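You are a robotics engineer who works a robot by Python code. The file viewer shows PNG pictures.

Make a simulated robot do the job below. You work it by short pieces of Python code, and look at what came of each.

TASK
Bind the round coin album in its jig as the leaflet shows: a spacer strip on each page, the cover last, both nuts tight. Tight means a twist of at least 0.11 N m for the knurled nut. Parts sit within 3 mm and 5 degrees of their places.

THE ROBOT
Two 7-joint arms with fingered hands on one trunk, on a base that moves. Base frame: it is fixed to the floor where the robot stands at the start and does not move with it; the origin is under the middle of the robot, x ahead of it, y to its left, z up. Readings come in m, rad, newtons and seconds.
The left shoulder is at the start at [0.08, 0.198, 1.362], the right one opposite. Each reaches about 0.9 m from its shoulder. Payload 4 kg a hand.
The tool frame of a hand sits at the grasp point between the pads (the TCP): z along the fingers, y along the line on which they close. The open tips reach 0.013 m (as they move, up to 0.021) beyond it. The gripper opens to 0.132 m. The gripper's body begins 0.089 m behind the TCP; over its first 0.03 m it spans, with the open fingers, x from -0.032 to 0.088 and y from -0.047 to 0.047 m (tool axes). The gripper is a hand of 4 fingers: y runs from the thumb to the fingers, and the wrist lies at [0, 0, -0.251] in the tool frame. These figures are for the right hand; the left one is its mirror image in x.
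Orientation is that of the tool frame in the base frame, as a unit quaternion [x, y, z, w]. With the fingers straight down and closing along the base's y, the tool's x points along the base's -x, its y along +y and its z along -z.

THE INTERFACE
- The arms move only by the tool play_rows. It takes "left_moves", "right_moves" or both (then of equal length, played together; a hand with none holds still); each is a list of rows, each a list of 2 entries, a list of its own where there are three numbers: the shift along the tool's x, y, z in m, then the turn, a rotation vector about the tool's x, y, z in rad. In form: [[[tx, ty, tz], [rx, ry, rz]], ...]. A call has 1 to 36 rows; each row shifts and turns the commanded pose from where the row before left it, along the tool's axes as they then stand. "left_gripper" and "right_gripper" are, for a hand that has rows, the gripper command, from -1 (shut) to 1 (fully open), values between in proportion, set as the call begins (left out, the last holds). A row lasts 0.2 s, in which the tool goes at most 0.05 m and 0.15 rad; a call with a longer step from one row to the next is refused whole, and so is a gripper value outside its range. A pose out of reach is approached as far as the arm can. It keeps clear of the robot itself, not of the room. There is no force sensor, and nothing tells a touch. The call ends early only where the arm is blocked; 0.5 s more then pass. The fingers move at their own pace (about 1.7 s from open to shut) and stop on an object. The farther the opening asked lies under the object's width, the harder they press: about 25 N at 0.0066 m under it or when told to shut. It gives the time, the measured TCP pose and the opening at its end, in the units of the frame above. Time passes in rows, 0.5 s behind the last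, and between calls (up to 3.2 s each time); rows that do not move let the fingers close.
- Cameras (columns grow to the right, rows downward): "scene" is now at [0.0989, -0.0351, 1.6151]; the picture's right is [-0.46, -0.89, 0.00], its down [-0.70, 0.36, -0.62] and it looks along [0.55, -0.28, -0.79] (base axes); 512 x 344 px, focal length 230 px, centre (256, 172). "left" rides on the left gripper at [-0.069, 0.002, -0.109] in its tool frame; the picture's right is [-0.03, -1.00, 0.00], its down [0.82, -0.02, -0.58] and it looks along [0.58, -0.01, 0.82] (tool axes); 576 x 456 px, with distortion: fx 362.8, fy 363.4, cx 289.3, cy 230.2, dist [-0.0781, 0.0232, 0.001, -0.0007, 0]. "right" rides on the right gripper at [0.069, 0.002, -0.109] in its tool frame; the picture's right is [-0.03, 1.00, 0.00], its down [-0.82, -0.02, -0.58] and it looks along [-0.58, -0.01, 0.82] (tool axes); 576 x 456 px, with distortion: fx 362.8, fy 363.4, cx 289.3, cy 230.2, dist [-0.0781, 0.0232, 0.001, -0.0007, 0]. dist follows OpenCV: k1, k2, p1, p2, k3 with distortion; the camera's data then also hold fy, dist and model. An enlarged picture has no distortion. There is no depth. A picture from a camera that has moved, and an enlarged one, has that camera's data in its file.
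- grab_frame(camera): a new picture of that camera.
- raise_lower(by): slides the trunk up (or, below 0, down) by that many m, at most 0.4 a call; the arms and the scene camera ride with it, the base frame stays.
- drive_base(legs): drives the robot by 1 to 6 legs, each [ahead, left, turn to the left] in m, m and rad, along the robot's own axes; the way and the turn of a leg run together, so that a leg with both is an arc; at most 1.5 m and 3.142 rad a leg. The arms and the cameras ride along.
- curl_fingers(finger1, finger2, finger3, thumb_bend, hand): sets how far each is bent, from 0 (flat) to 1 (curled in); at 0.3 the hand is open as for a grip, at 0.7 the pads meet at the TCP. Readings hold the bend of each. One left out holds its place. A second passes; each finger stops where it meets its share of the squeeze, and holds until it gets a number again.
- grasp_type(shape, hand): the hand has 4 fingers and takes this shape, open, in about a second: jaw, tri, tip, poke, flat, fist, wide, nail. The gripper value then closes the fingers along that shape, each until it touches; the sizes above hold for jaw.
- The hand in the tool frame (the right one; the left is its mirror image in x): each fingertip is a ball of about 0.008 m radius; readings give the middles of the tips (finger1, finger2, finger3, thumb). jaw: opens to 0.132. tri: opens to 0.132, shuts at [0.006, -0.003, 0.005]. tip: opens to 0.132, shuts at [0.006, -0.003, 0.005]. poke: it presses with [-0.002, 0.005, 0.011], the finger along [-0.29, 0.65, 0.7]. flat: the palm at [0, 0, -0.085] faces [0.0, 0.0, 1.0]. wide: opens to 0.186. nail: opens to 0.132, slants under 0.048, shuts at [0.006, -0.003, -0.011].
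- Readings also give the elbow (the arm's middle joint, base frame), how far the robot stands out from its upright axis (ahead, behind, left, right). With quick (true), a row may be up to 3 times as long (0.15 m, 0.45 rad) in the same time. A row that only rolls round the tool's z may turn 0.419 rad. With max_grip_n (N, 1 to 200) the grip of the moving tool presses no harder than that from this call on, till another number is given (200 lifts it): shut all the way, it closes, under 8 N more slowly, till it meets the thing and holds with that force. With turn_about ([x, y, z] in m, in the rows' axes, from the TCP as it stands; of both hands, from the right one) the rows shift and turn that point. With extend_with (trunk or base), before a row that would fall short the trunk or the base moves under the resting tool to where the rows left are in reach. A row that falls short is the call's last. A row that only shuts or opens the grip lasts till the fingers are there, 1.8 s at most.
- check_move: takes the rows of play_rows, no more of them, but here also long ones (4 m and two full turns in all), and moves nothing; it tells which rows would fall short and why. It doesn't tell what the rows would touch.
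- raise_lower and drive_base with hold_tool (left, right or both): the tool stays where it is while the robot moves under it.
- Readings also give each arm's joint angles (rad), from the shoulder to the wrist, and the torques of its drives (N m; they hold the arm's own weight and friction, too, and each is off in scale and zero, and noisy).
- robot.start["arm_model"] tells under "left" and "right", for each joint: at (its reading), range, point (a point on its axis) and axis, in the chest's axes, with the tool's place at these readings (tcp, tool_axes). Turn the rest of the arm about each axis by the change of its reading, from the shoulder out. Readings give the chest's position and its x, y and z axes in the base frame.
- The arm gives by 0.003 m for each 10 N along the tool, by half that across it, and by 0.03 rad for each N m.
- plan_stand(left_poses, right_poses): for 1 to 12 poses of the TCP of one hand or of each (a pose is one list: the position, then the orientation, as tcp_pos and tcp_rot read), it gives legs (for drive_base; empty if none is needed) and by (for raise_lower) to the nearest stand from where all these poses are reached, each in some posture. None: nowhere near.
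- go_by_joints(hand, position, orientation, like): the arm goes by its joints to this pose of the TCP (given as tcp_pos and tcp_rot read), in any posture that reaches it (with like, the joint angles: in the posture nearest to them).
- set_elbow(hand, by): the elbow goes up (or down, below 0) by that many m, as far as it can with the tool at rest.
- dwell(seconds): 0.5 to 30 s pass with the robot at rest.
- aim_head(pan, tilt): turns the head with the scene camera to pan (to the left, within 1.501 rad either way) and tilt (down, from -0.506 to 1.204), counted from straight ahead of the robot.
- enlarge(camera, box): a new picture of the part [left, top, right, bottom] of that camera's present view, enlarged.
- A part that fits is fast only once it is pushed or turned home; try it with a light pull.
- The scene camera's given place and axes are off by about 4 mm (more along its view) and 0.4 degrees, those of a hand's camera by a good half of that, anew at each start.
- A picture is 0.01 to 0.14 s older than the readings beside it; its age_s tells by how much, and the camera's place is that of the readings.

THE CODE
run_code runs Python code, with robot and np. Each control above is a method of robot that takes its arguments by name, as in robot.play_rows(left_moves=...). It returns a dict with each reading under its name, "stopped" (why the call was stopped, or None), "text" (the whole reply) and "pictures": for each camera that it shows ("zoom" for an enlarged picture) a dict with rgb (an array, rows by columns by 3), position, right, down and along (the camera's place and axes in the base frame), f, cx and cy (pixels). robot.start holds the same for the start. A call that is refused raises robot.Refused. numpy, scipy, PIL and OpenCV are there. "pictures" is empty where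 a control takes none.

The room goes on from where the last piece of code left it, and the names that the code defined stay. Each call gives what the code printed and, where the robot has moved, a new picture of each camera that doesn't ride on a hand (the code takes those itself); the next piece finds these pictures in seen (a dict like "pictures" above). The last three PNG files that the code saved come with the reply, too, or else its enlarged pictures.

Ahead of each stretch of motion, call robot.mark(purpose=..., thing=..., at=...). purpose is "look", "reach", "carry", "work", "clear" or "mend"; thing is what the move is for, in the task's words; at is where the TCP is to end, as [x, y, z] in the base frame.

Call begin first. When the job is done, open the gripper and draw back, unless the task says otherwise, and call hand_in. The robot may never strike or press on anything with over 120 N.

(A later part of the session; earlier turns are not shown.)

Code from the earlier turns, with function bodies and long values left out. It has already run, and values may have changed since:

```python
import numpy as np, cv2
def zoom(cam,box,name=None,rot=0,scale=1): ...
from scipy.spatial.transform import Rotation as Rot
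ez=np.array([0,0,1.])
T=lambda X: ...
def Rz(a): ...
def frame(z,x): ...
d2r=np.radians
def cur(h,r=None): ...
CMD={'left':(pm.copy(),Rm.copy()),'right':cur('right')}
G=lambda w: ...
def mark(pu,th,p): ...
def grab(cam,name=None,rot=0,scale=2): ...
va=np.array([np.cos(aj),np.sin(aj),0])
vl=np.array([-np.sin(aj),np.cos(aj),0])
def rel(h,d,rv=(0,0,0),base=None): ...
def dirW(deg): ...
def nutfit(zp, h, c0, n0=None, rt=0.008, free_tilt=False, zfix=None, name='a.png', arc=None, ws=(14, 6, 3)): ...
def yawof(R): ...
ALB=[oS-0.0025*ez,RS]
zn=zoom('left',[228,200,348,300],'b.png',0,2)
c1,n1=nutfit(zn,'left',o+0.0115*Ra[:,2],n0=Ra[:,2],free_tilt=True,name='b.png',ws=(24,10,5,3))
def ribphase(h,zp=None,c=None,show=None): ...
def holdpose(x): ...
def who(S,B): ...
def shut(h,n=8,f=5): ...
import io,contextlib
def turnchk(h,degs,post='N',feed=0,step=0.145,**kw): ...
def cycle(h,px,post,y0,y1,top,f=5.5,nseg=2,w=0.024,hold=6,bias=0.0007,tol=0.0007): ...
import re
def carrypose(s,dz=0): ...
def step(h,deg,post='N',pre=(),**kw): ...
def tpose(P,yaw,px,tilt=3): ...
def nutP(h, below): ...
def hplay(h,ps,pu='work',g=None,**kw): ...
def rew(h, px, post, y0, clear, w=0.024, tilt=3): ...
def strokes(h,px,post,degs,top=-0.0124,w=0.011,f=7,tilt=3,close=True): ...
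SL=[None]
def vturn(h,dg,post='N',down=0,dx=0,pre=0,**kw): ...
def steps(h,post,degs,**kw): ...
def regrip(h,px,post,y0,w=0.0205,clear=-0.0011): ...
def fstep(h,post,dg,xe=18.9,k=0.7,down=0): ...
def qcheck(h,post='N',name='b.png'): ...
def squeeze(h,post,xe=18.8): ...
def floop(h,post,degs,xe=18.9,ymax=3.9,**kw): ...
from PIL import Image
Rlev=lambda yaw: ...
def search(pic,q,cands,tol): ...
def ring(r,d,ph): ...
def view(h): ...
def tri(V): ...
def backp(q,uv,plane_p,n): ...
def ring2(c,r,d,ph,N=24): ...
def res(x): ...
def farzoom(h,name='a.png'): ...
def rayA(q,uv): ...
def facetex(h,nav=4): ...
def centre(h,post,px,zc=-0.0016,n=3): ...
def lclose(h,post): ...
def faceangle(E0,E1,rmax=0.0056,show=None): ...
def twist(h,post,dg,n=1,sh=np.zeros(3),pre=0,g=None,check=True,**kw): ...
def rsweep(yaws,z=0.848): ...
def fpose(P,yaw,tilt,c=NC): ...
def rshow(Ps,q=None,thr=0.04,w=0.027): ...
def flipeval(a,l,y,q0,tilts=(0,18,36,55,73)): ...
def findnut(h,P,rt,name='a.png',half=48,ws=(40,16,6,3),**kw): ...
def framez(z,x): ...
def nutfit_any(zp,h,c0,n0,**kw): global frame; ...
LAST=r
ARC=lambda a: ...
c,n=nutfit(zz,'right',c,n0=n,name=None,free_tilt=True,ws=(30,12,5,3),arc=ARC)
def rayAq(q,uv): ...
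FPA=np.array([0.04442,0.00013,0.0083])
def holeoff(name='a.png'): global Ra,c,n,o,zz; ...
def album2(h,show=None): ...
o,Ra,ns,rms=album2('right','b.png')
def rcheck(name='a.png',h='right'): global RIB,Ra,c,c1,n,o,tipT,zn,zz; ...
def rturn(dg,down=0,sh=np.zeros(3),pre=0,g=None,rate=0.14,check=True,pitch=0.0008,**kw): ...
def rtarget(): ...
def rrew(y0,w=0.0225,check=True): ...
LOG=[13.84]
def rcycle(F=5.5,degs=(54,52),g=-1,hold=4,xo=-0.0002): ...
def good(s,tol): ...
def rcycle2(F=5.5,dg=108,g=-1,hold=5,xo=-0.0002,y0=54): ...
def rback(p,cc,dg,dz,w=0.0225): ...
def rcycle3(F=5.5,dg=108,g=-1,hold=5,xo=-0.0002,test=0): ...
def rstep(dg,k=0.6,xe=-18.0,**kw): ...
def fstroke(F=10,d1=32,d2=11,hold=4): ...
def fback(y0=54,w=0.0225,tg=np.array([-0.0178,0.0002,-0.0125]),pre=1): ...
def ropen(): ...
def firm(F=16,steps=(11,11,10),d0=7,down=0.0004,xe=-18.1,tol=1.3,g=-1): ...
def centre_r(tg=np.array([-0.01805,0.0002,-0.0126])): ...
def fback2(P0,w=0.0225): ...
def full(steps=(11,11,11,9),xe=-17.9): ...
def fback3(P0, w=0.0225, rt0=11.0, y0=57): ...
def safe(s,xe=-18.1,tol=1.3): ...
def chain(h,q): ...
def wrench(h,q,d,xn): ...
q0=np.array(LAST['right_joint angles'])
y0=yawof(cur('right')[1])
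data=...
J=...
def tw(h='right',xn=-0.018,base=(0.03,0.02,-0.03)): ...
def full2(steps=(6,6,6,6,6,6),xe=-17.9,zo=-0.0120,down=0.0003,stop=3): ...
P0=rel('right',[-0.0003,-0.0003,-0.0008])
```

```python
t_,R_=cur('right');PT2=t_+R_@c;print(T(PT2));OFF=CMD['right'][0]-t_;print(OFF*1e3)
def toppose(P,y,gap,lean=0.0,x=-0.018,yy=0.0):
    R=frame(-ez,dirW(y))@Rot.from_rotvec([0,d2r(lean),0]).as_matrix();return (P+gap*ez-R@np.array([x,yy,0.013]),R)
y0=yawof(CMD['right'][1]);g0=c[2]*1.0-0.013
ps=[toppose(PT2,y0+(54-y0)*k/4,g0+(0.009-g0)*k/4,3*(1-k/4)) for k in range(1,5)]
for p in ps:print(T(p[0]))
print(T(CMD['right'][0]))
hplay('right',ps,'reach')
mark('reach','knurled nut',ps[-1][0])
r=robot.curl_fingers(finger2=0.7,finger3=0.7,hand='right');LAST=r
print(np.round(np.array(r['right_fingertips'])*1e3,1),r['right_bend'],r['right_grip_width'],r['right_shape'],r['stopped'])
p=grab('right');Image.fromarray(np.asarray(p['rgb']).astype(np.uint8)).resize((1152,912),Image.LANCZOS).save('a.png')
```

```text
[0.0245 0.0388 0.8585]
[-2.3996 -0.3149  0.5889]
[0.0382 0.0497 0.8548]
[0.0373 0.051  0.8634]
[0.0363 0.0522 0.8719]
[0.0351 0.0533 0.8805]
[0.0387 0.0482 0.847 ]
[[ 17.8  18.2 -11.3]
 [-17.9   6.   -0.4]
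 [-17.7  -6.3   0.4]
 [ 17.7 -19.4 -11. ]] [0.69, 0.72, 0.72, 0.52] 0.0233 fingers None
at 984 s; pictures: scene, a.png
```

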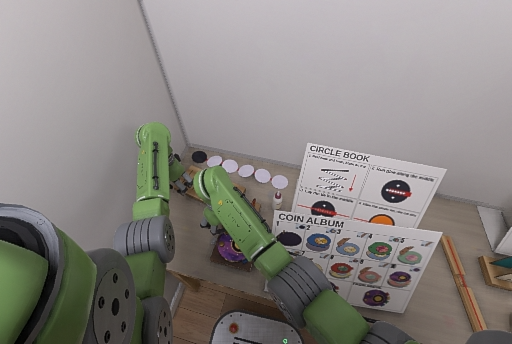

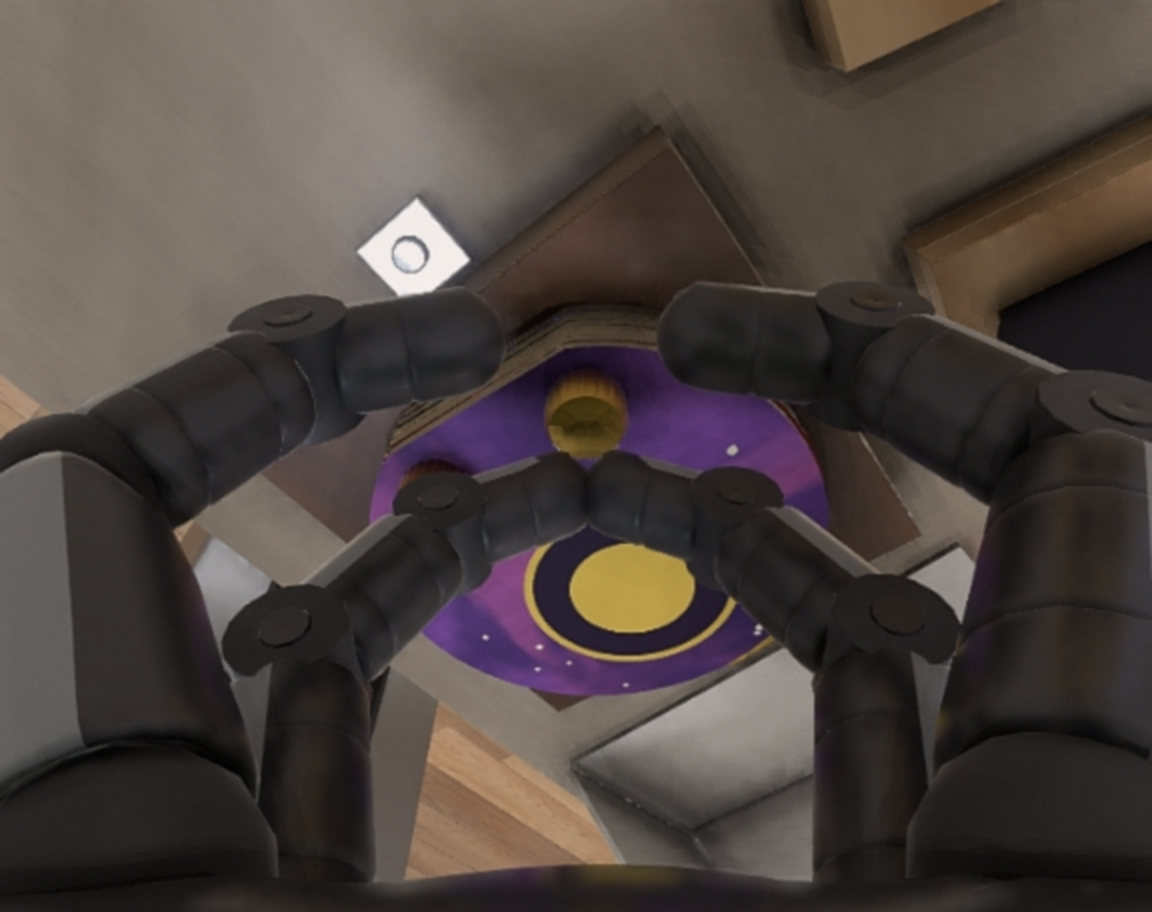

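```python
zoom('right',[243,185,343,265],'b.png',0,2);zoom('right',[150,130,270,225],'a.png',0,2);zoom('scene',[185,195,265,260],'s.png',0,2)
print(robot.start['text'][:3000])
```

```text
time: 0.0
left_tcp_pos: [0.38, 0.0758, 1.0225]
left_tcp_rot: [0.0, 1.0, 0.0, -0.001]
left_grip_width: 0.1322
left_shape: jaw
left_bend: [0.3, 0.3, 0.3, 0.3]
left_fingertips: [[-0.0174, 0.0741, 0.0055], [0.0187, 0.0748, 0.005], [0.0174, -0.0742, 0.0054], [-0.018, -0.074, 0.0047]]
left_joint angles: [-0.386, -0.766, 1.66, 1.162, 1.859, 2.848, -2.468]
left_joint torques: [-0.54, 4.22, 9.03, 6.37, -0.03, -0.09, 0.21]
left_elbow: [0.1153, 0.1853, 1.1631]
right_tcp_pos: [0.3465, -0.1769, 1.0211]
right_tcp_rot: [0.0, 1.0, 0.0, 0.001]
right_grip_width: 0.132
right_shape: jaw
right_bend: [0.3, 0.3, 0.3, 0.3]
right_fingertips: [[0.0187, 0.0741, 0.0049], [-0.0186, 0.0737, 0.0052], [-0.0175, -0.0741, 0.0057], [0.0183, -0.0734, 0.0047]]
right_joint angles: [-0.079, -1.054, 1.66, 1.457, 1.847, 2.861, 0.354]
right_joint torques: [0.22, 1.92, 11.99, 8.13, -0.02, 0.04, -0.04]
right_elbow: [0.058, -0.2002, 1.1597]
trunk travel left (down, up): [-0.771, 0.069]
robot x, y, heading: [-0.0012, -0.0024, -0.003]
stands out: [0.476, 0.275, 0.314, 0.275]
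chest position: [0.0015, -0.0002, 1.3617]
chest axes: [[1.0, 0.0, -0.0009], [0.0, 1.0, 0.0002], [0.0009, -0.0002, 1.0]]
head pan, tilt: [-0.475, 0.908]
at 984 s; pictures: b.png, a.png, s.png
```

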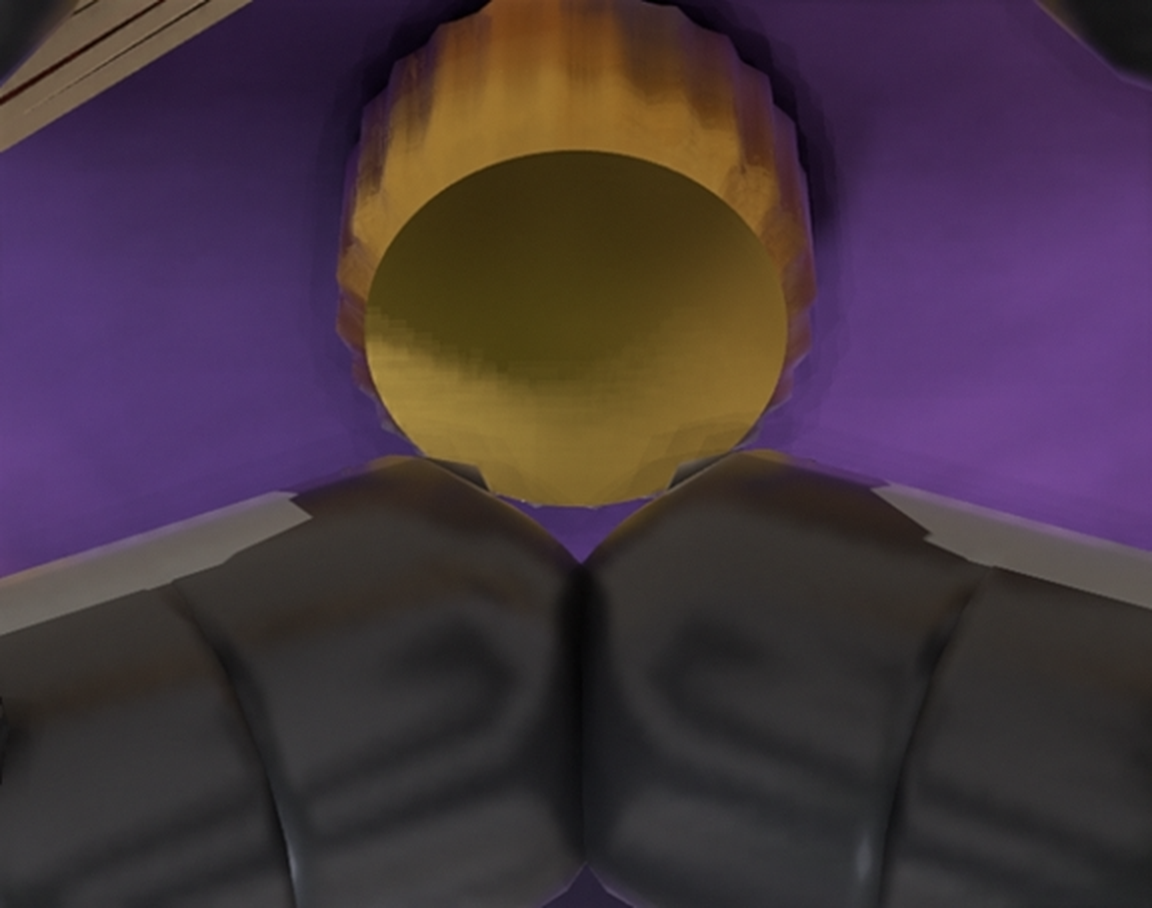

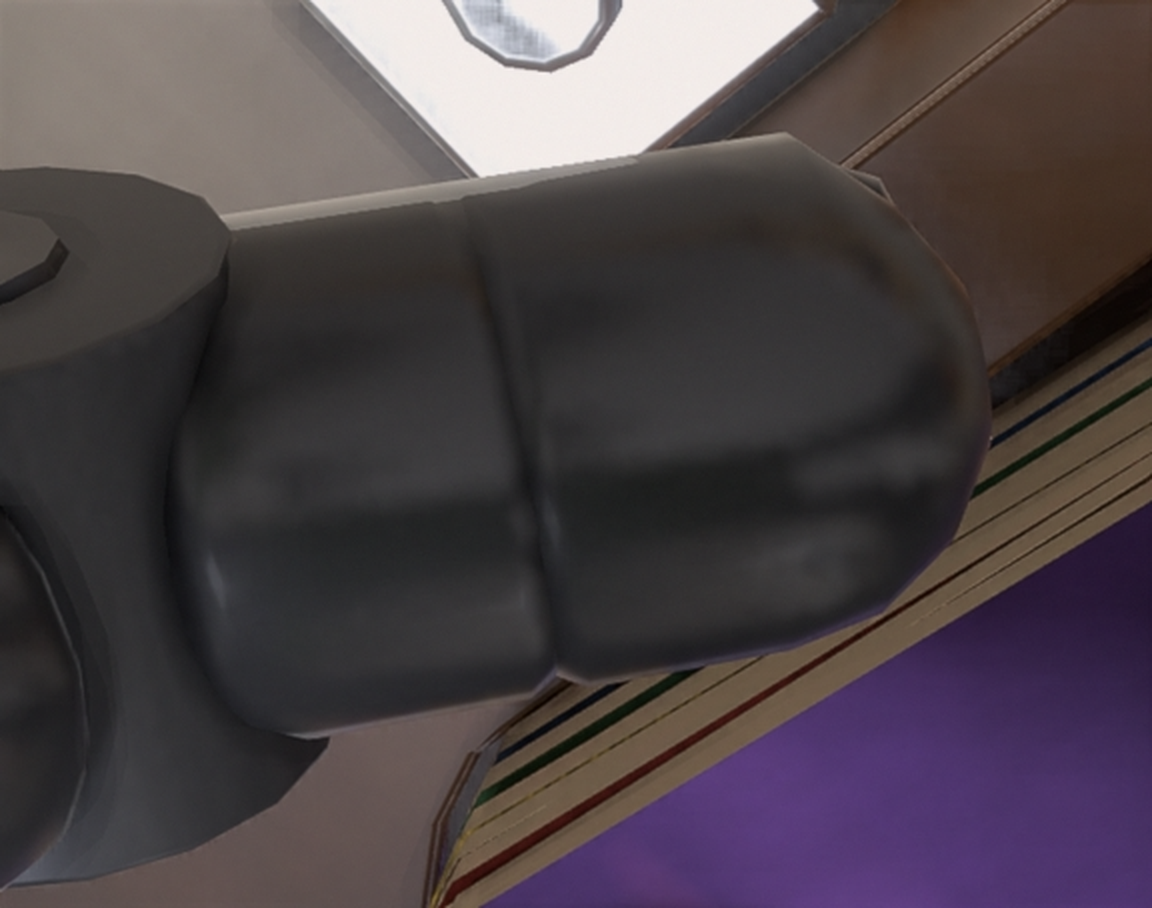

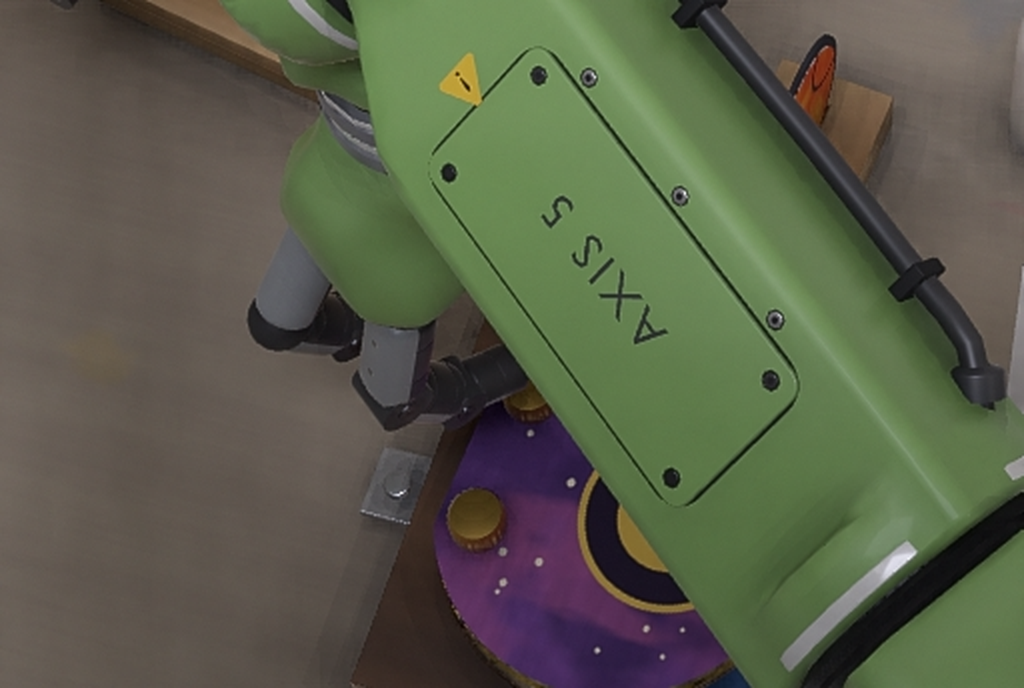

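```python
mark('reach','knurled nut',CMD['right'][0])
r=robot.curl_fingers(finger2=0.665,finger3=0.665,hand='right');LAST=r
print(np.round(np.array(r['right_fingertips'])*1e3,1),r['right_bend'],r['right_grip_width'],r['right_shape'],r['stopped'],r['right_joint torques'])
zb=zoom('right',[243,180,343,260],'b.png',0,2)
t_,R_=cur('right');g=R_.T@(PT2-t_);print(g*1e3)
c,n=nutfit(zb,'right',g,name='a.png',ws=(40,20,8,4,3),arc=ARC)
```

```text
[[ 17.8  18.2 -11.3]
 [-18.1  14.5   6.3]
 [-18.7 -13.9   4.5]
 [ 17.7 -19.4 -11. ]] [0.69, 0.66, 0.66, 0.46] 0.0233 fingers None [0.32, 9.78, 14.27, 8.39, 0.01, 0.1, -0.03]
[-18.0036   0.1838  21.353 ]
top [-18.78   0.22  21.66] r 8.0 tilt deg [-0. -0.] inl 0.94
at 985 s; pictures: scene, b.png, a.png
```

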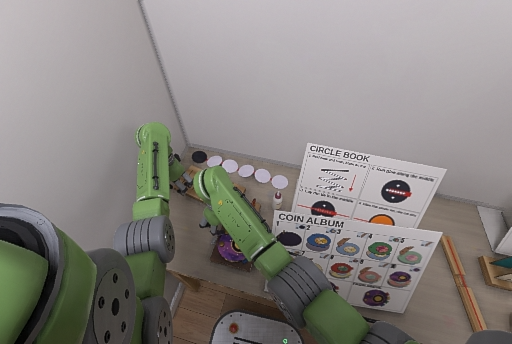

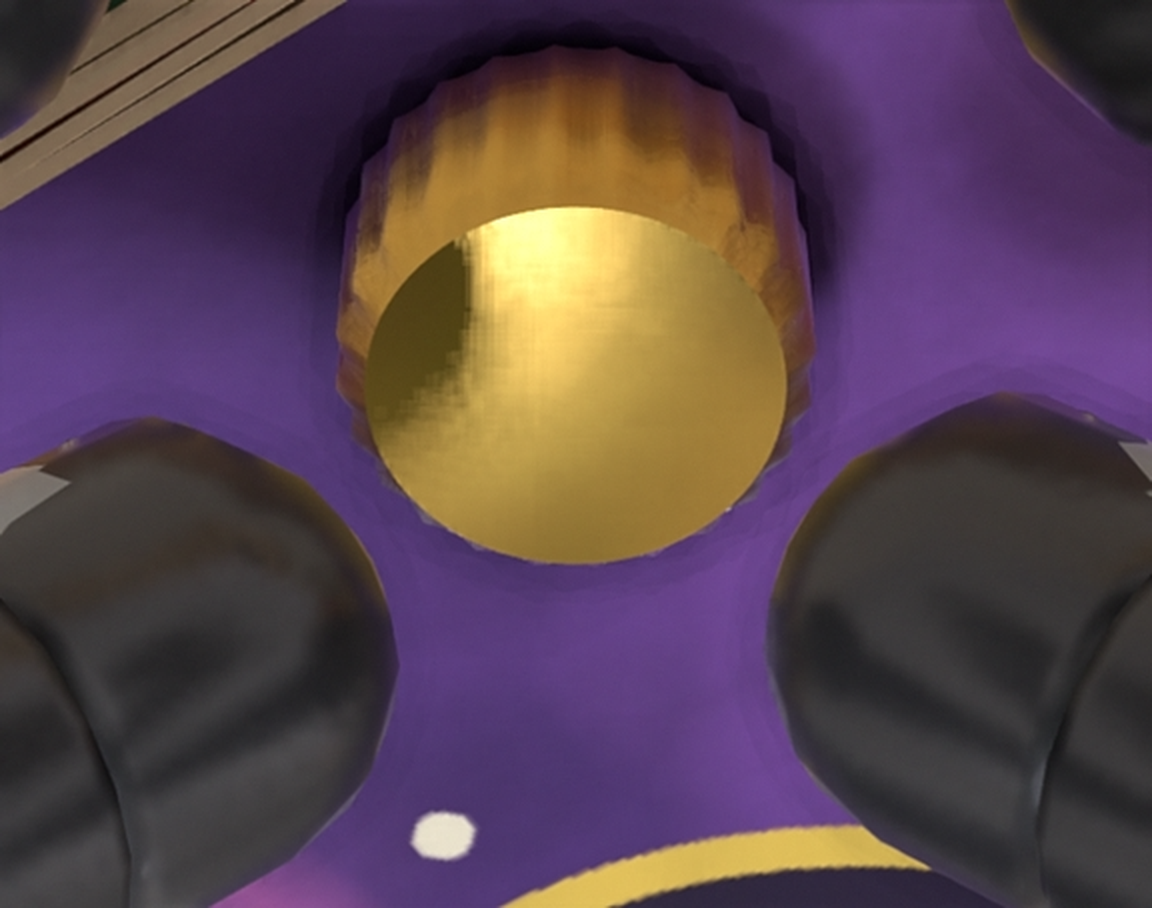

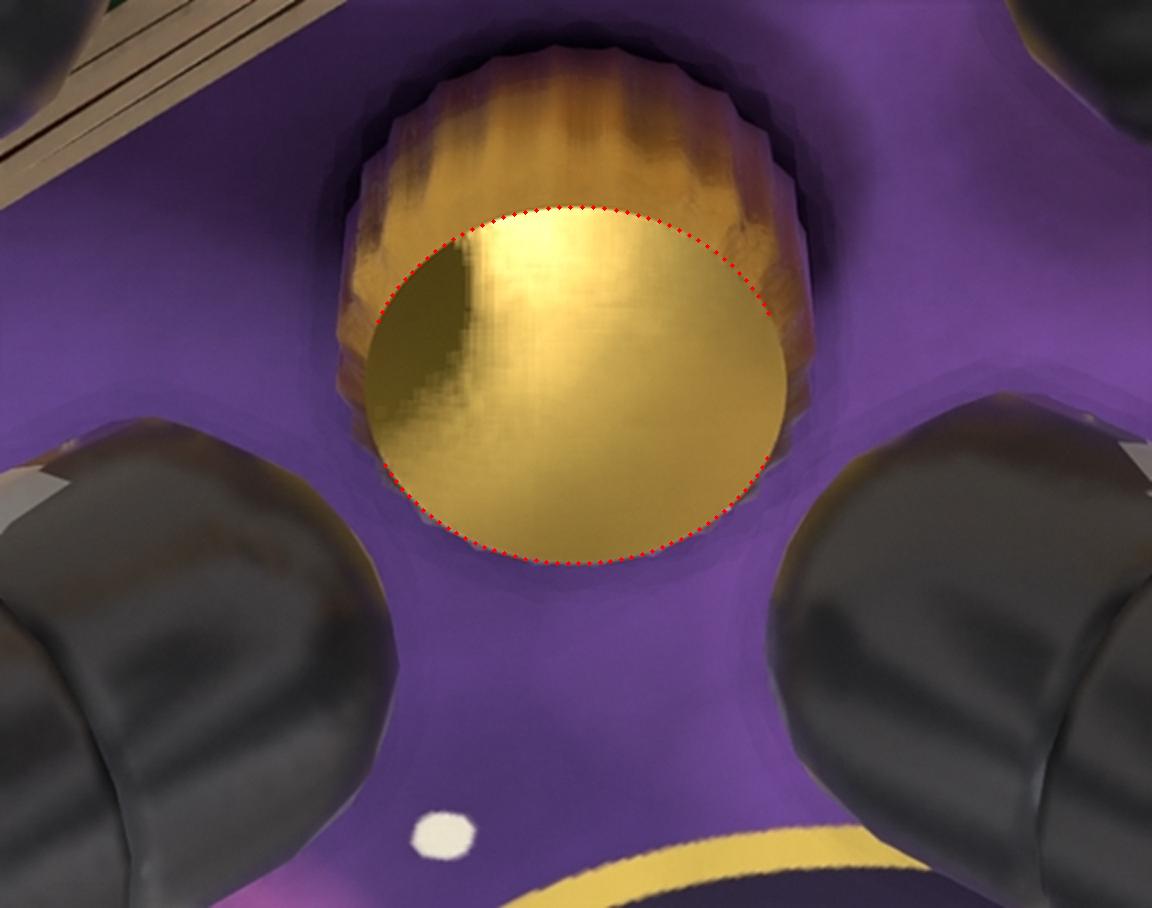

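```python
TB=[243,190,343,270];PA=[FPA]
def wrench6(h,base):
    q=np.array(LAST[h+'_joint angles']);P,A,tcp,Rt=chain(h,q);pn=tcp+Rt@np.array([-0.018,0,0.011]);d=np.array(LAST[h+'_joint torques'])-base
    J=np.array([[A[i]@np.cross(pn-P[i],Rt[:,k]) for k in range(3)]+[A[i]@Rt[:,2]] for i in range(7)]);w=1/np.array([0.5,0.6,0.6,0.4,0.08,0.08,0.03])
    return np.linalg.lstsq(J*w[:,None],d*w,rcond=None)[0]
TQ0=np.array([0.3,9.8,14.0,8.6,0.03,0.03,-0.03])
def tcheck(name='a.png',h='right',arc=lambda a:(np.abs(np.sin(np.radians(a)))<0.62)):
    global o,Ra,c,n,zn,c1
    o,Ra,ns,rms=album2(h);ax0=o+Ra@np.r_[PA[0][:2],0];zn=zoom(h,TB,name,0,2);g=ax0+Ra@np.array([-0.0003,0,0.0110])
    buf=io.StringIO()
    with contextlib.redirect_stdout(buf):c,n=nutfit(zn,h,g,n0=Ra[:,2],name=None,ws=(16,8,4,3),arc=arc)
    inl=float(re.findall(r'inl ([\d.]+)',buf.getvalue())[0]);c1=c;RIB=ribphase(h);nw=ALB[1][:,2];F=np.array(LAST[h+'_fingertips'])*1e3;t_,R_=cur(h)
    s=dict(yaw=round(yawof(R_),1),ay=round(yawof(ALB[1]),2),at=T(ALB[0]),tilt=np.round(np.degrees([nw@va,nw@vl]),2),top=np.round(c*1e3,2),u=np.round(Ra.T@(c-ax0)*1e3,2),rt=RIB[0],amp=RIB[1],ra=round((RIB[0]-np.degrees(np.arctan2(Ra[1,0],Ra[0,0])))%15,1),ns=ns,inl=inl)
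    print(' '.join(f'{k} {v}' for k,v in s.items()));s['w']=wrench6(h,TQ0);s['defl']=R_.T@(CMD[h][0]-t_)*1e3
    print('    tq',LAST[h+'_joint torques'],'wrench',np.round(s['w'],3),'defl',np.round(s['defl'],1),'tips',np.round(F[1],1),np.round(F[2],1),'t',LAST['time']);SL[0]=s;return s
mark('reach','knurled nut',CMD['right'][0])
r=robot.curl_fingers(finger2=0.68,finger3=0.68,hand='right');LAST=r;print(np.round(np.array(r['right_fingertips'])*1e3,1),r['right_bend'])
hplay('right',[rel('right',[-0.0007,0,0.005]),rel('right',[-0.0007,0,0.0085]),rel('right',[-0.0007,0,0.0105])],'reach');s=tcheck()
```

```text
[[ 17.8  18.2 -11.3]
 [-18.   12.3   5.1]
 [-18.7 -11.4   5. ]
 [ 17.7 -19.4 -11. ]] [0.69, 0.68, 0.68, 0.46]
yaw 53.8 ay -4.75 at [-0.0196  0.0412  0.8468] tilt [0.1  0.47] top [-20.32  -0.35  13.16] u [-0.29 -0.32 10.72] rt 11.9 amp 0.1 ra 13.3 ns 9 inl 0.86
    tq [0.74, 9.63, 12.71, 7.9, -0.12, -0.12, -0.04] wrench [0.235 0.597 2.023 0.002] defl [-1.8 -1.2  0.7] tips [-18.   12.3   5.1] [-18.7 -11.4   5. ] t 987.1
at 987 s; pictures: scene, a.png
```

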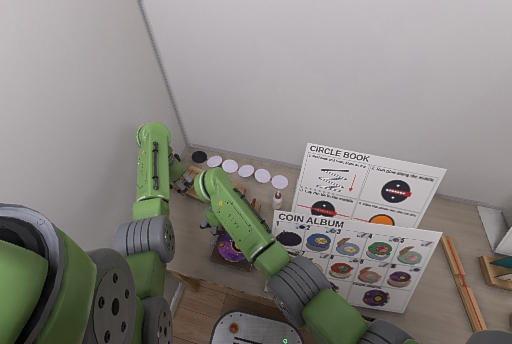

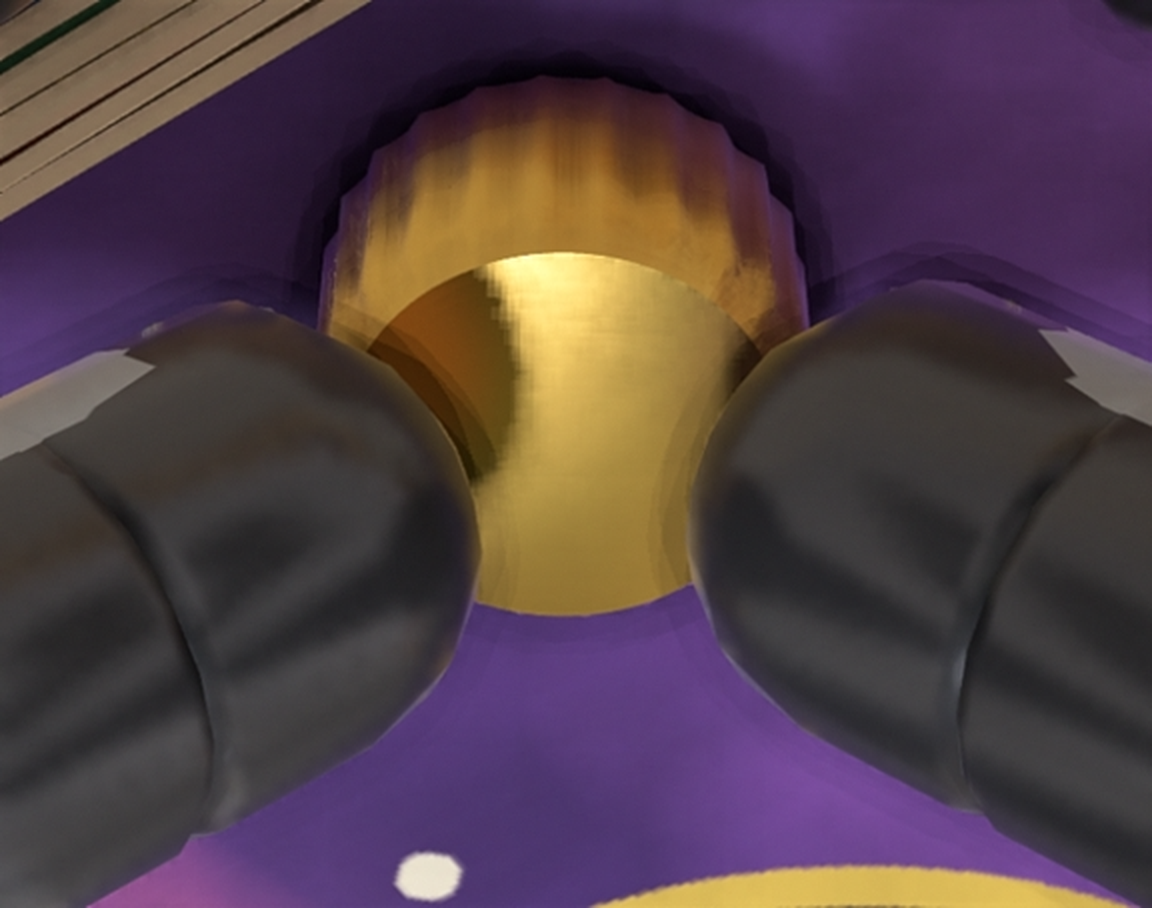

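```python
hplay('right',[rel('right',[-0.0017,-0.0006,0]),rel('right',[-0.0017,-0.0006,0.0022])],'reach');s=tcheck()
```

```text
yaw 53.8 ay -4.78 at [-0.0203  0.0408  0.8468] tilt [-0.02  0.53] top [-19.74   0.25  13.15] u [-0.25 -0.23 10.76] rt 11.8 amp 0.105 ra 13.2 ns 9 inl 0.74
    tq [0.41, 7.51, 9.2, 5.43, -0.02, 0.16, -0.02] wrench [-1.244  0.141  7.482  0.014] defl [-2.2 -0.8  3.1] tips [-18.4   9.8   5.1] [-18.7 -11.4   5. ] t 987.9
at 988 s; pictures: scene, a.png
```

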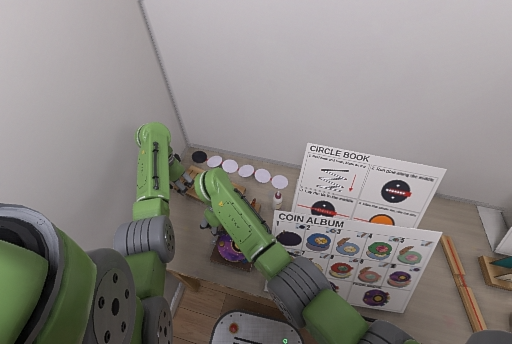

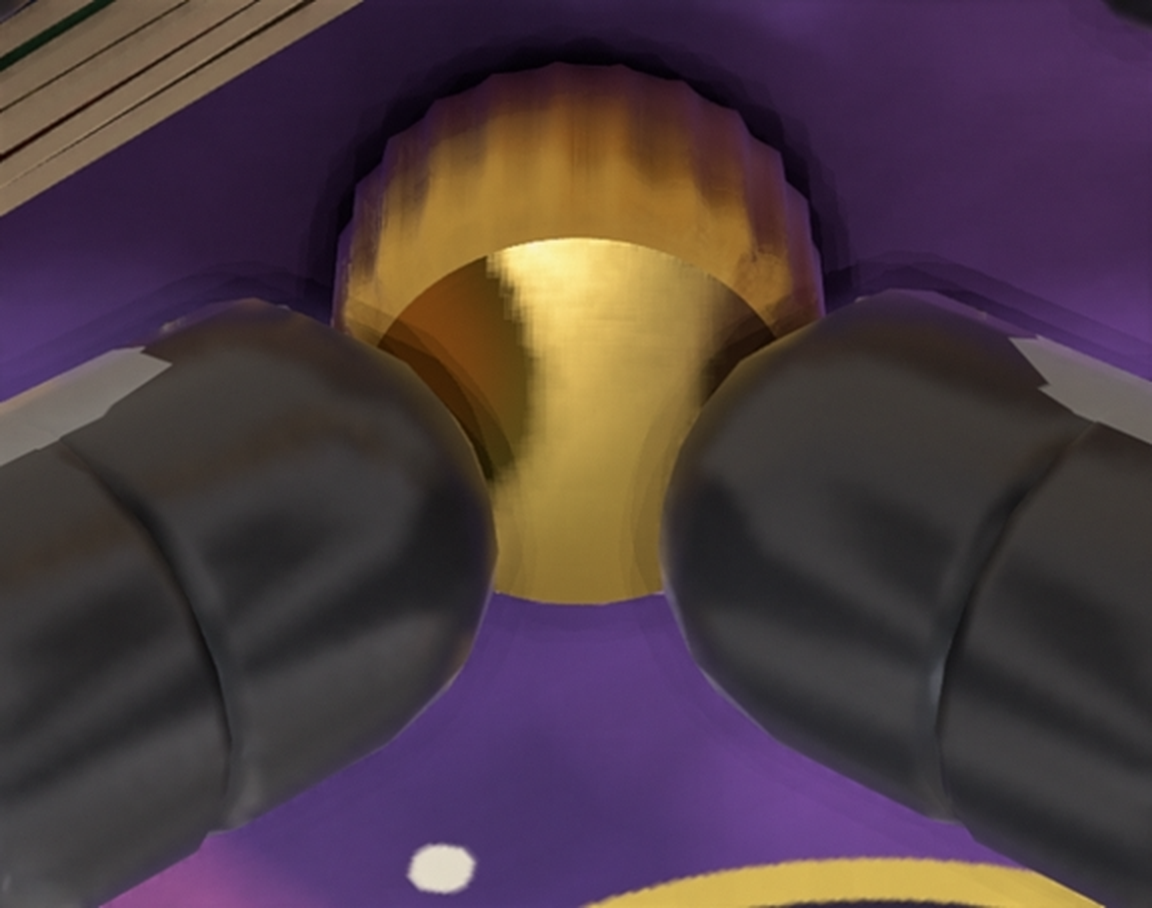

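```python
def tturn(dg,down=0,pre=0,sh=(0,0),rate=0.1,pitch=0.0008):
    s0=SL[0];C,Rc=CMD['right'];cc=C+Rc@c;N=max(1,int(np.ceil(abs(d2r(dg))/rate)));s_=Rc@np.r_[sh,0]-down*ez
    ps=[(C+s_*(k+1)/pre,Rc) for k in range(pre)]+[(cc+Rz(-d2r(dg)*k/N)@(C-cc)+s_-pitch*dg/360*k/N*ez,Rz(-d2r(dg)*k/N)@Rc) for k in range(1,N+1)]
    r=hplay('right',ps,'work');s=tcheck();adv=(s['ra']-s0['ra']+2.5)%15-2.5
    print('    slip',round((s0['rt']-s['rt']+2.5)%15-2.5,1),'adv',round(adv,1),'album',round(s['ay']-s0['ay'],1),'hand',round(s0['yaw']-s['yaw'],1));return s,adv
s,adv=tturn(10,down=0.004,pre=3)
```

```text
yaw 44.1 ay -4.94 at [-0.0192  0.0421  0.8486] tilt [0.35 0.59] top [-20.97   0.39  13.23] u [-0.6  -0.36 10.5 ] rt 2.4 amp 0.099 ra 13.4 ns 10 inl 0.8
    tq [1.25, 4.38, 4.59, 2.63, -0.3, 0.36, 0.01] wrench [-3.391  1.629 14.039  0.073] defl [-4.9  0.1  8.4] tips [-18.8  11.4   5.4] [-18.   -9.    5.1] t 989.4
    slip 9.4 adv 0.2 album -0.2 hand 9.7
at 989 s; pictures: scene, a.png
```

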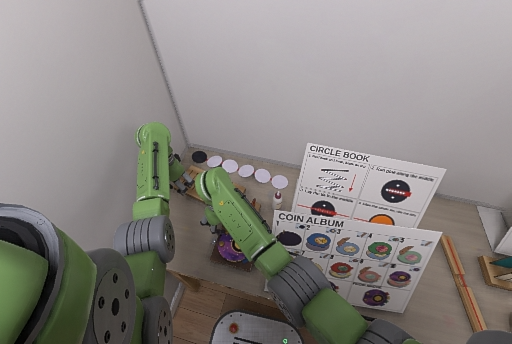

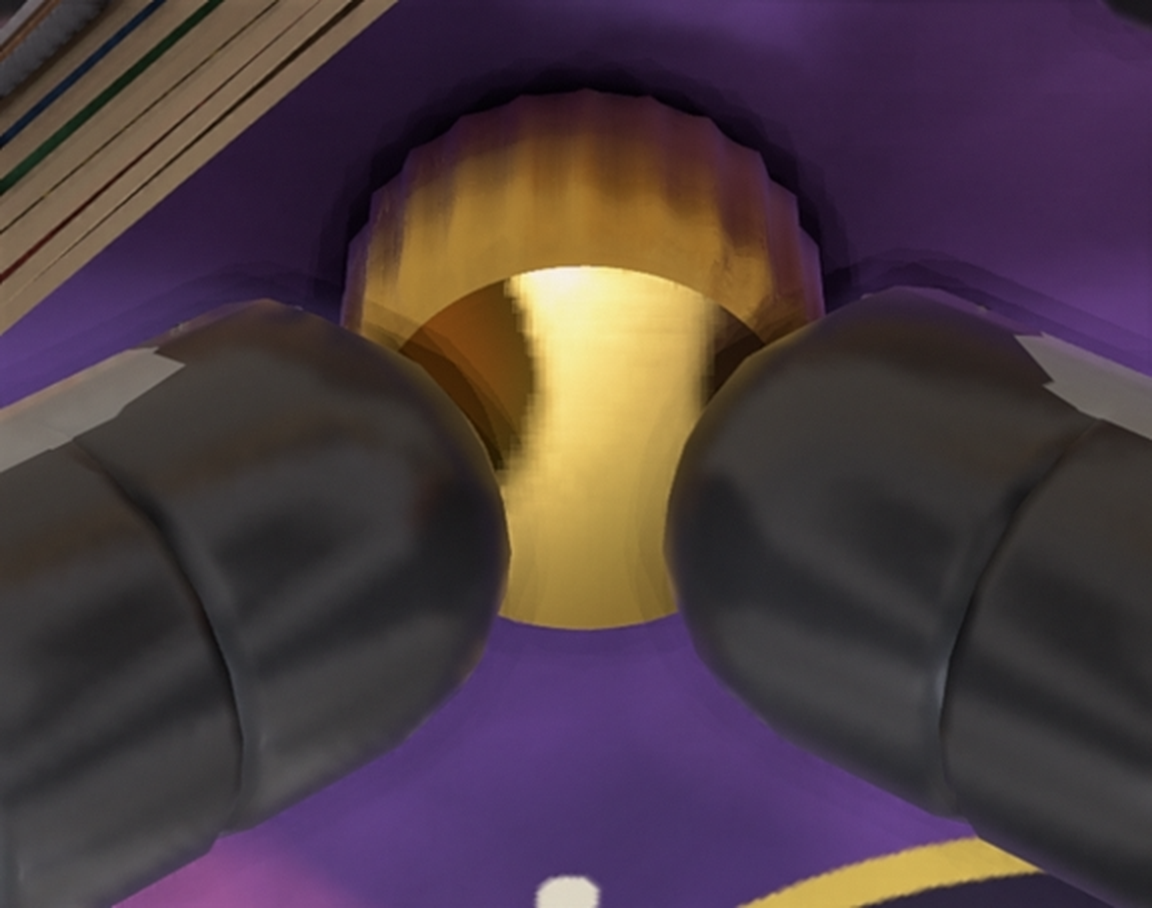

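```python
s,adv=tturn(8,down=0.0055,pre=3,sh=(-0.0033,0))
```

```text
yaw 36.0 ay -4.69 at [-0.0209  0.0413  0.8471] tilt [-0.07  0.49] top [-19.49   0.26  12.78] u [-0.32 -0.14 10.87] rt 9.4 amp 0.104 ra 13.7 ns 11 inl 0.8
    tq [0.16, 0.86, -0.24, -0.83, -0.04, 0.74, -0.04] wrench [-5.316  1.286 22.312  0.017] defl [-5.2  1.6 12.8] tips [-18.8  11.4   5.4] [-18.   -9.    5.1] t 990.9
    slip 8.0 adv 0.3 album 0.2 hand 8.1
at 991 s; pictures: scene, a.png
```

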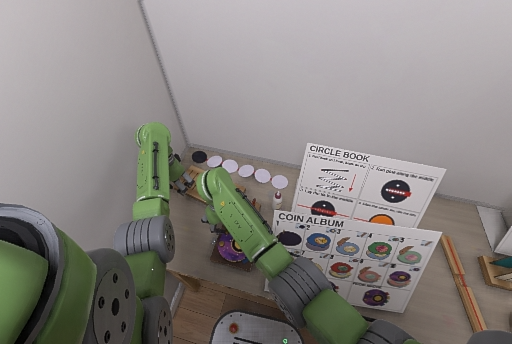

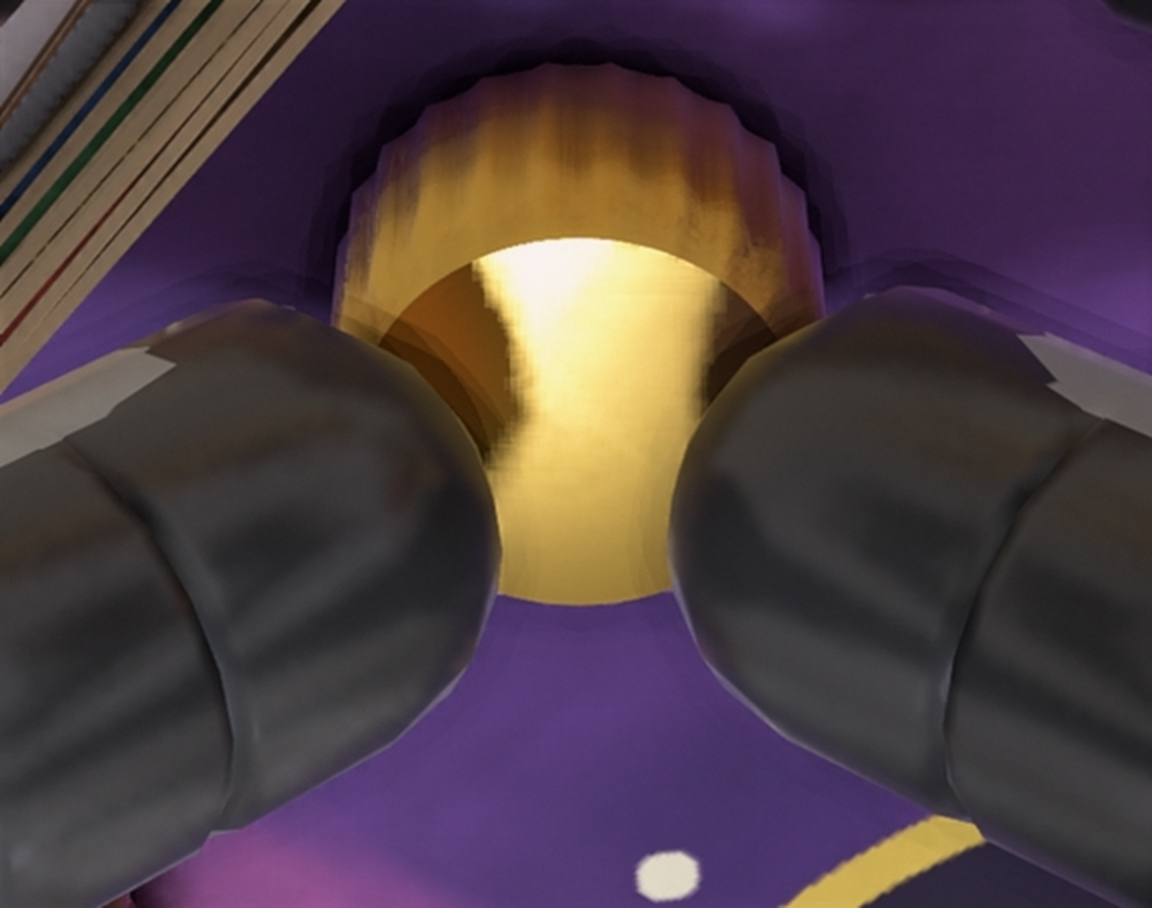

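```python
t_,R_=cur('right');print(T(t_+R_@c),T(PT2))
PTc=PT2+np.array([-0.0020,-0.0003,0.0]) # nut top as the command frame sees it
p1=toppose(PTc,36,0.0005);p2=toppose(PTc,46,0.003);p3=toppose(PTc,56,0.003)
C=CMD['right'][0]
hplay('right',[((C+p1[0])/2,p1[1]),p1,p2,toppose(PTc,51,0.003),p3] if 0 else [((C+p1[0])/2,p1[1]),p1,toppose(PTc,43,0.003),toppose(PTc,50,0.003),p3],'reach')
mark('reach','knurled nut',CMD['right'][0])
r=robot.curl_fingers(finger2=0.669,finger3=0.669,hand='right');LAST=r;print(np.round(np.array(r['right_fingertips'])*1e3,1),r['right_bend'])
s=tcheck()
```

```text
[0.023  0.0378 0.8581] [0.0245 0.0388 0.8585]
[[ 17.8  18.2 -11.3]
 [-18.2  14.5   6.1]
 [-19.  -15.2   5. ]
 [ 18.4 -19.2 -10.8]] [0.69, 0.66, 0.66, 0.46]
yaw 55.8 ay -4.83 at [-0.0202  0.0419  0.8468] tilt [0.33 0.42] top [-18.21  -0.51  17.04] u [-0.37 -0.28 10.67] rt 14.1 amp 0.021 ra 13.4 ns 9 inl 0.94
    tq [0.18, 9.88, 13.85, 8.71, -0.01, -0.01, -0.04] wrench [ 0.096  0.128  0.021 -0.008] defl [-1.  -1.4 -0.2] tips [-18.2  14.5   6.1] [-19.  -15.2   5. ] t 993.3
at 993 s; pictures: scene, a.png
```

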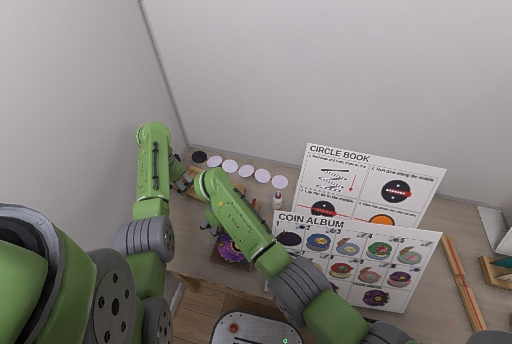

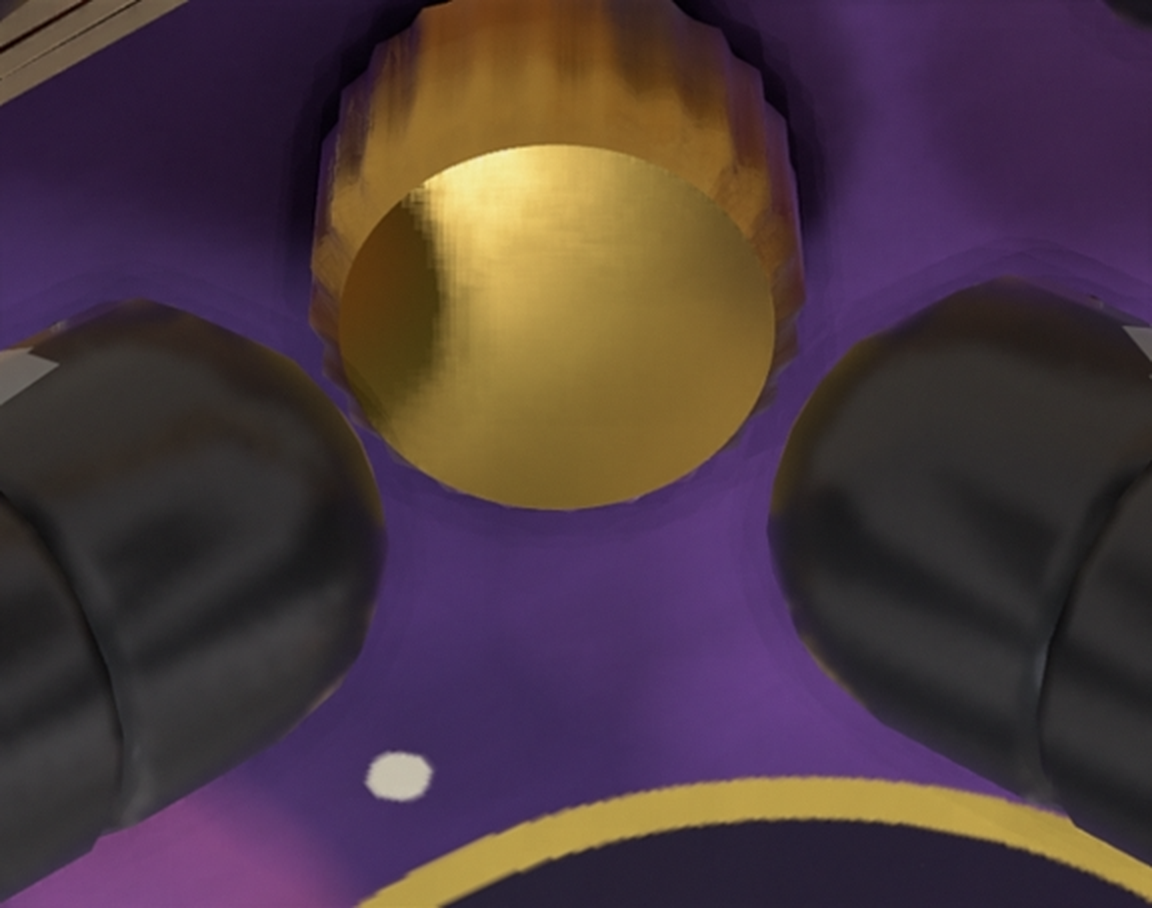

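```python
hplay('right',[rel('right',[-0.0008,-0.0007,0.003]),rel('right',[-0.0016,-0.0012,0.006])],'reach');s=tcheck()
```

```text
yaw 55.8 ay -4.8 at [-0.0203  0.0421  0.8466] tilt [0.39 0.54] top [-16.99   0.54  10.76] u [-0.34 -0.28 10.71] rt 14.0 amp 0.11 ra 13.4 ns 9 inl 0.88
    tq [0.8, 9.98, 13.24, 7.99, 0.1, 0.04, -0.05] wrench [ 0.004 -0.161  1.054 -0.021] defl [-1.6 -1.3 -0.7] tips [-18.3  14.1   4.9] [-19.  -15.2   5. ] t 994.3
at 994 s; pictures: scene, a.png
```

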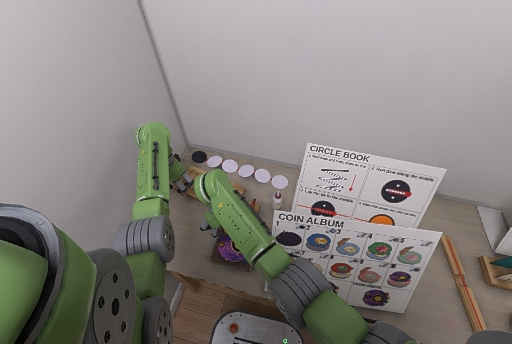

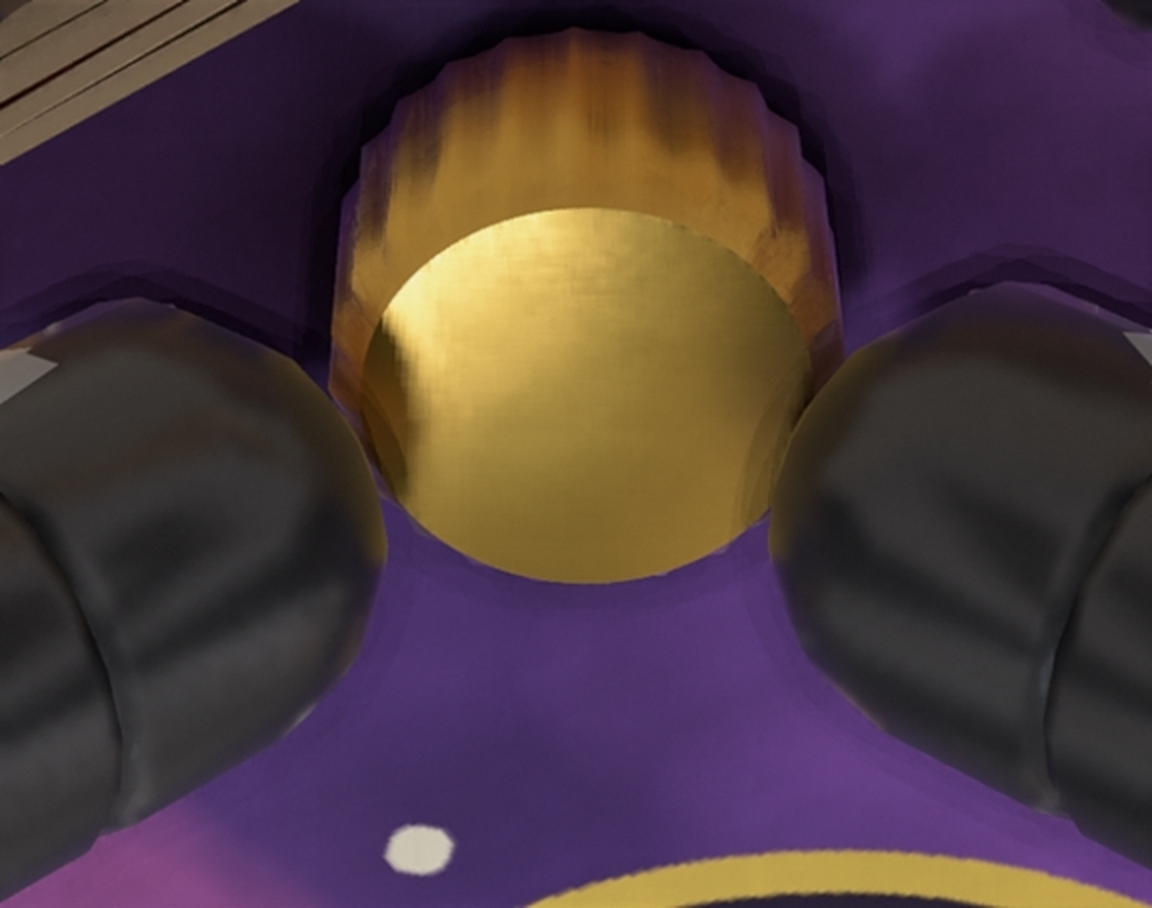

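```python
hplay('right',[rel('right',[0.0004,0.0001,0.002]),rel('right',[0.0005,0.0001,0.004]),rel('right',[0.0005,0.0001,0.006])],'reach');s=tcheck()
```

```text
yaw 55.8 ay -4.72 at [-0.0188  0.0411  0.8475] tilt [0.28 0.46] top [-17.86   0.8    4.93] u [-0.32 -0.23 10.8 ] rt 14.1 amp 0.099 ra 13.5 ns 10 inl 0.88
    tq [0.08, 9.6, 13.91, 8.88, 0.31, 0.14, -0.04] wrench [ 0.216 -1.004  0.088 -0.027] defl [-2.  -2.6  0.7] tips [-18.5  15.4   5.8] [-19.  -15.2   5. ] t 995.4
at 995 s; pictures: scene, a.png
```

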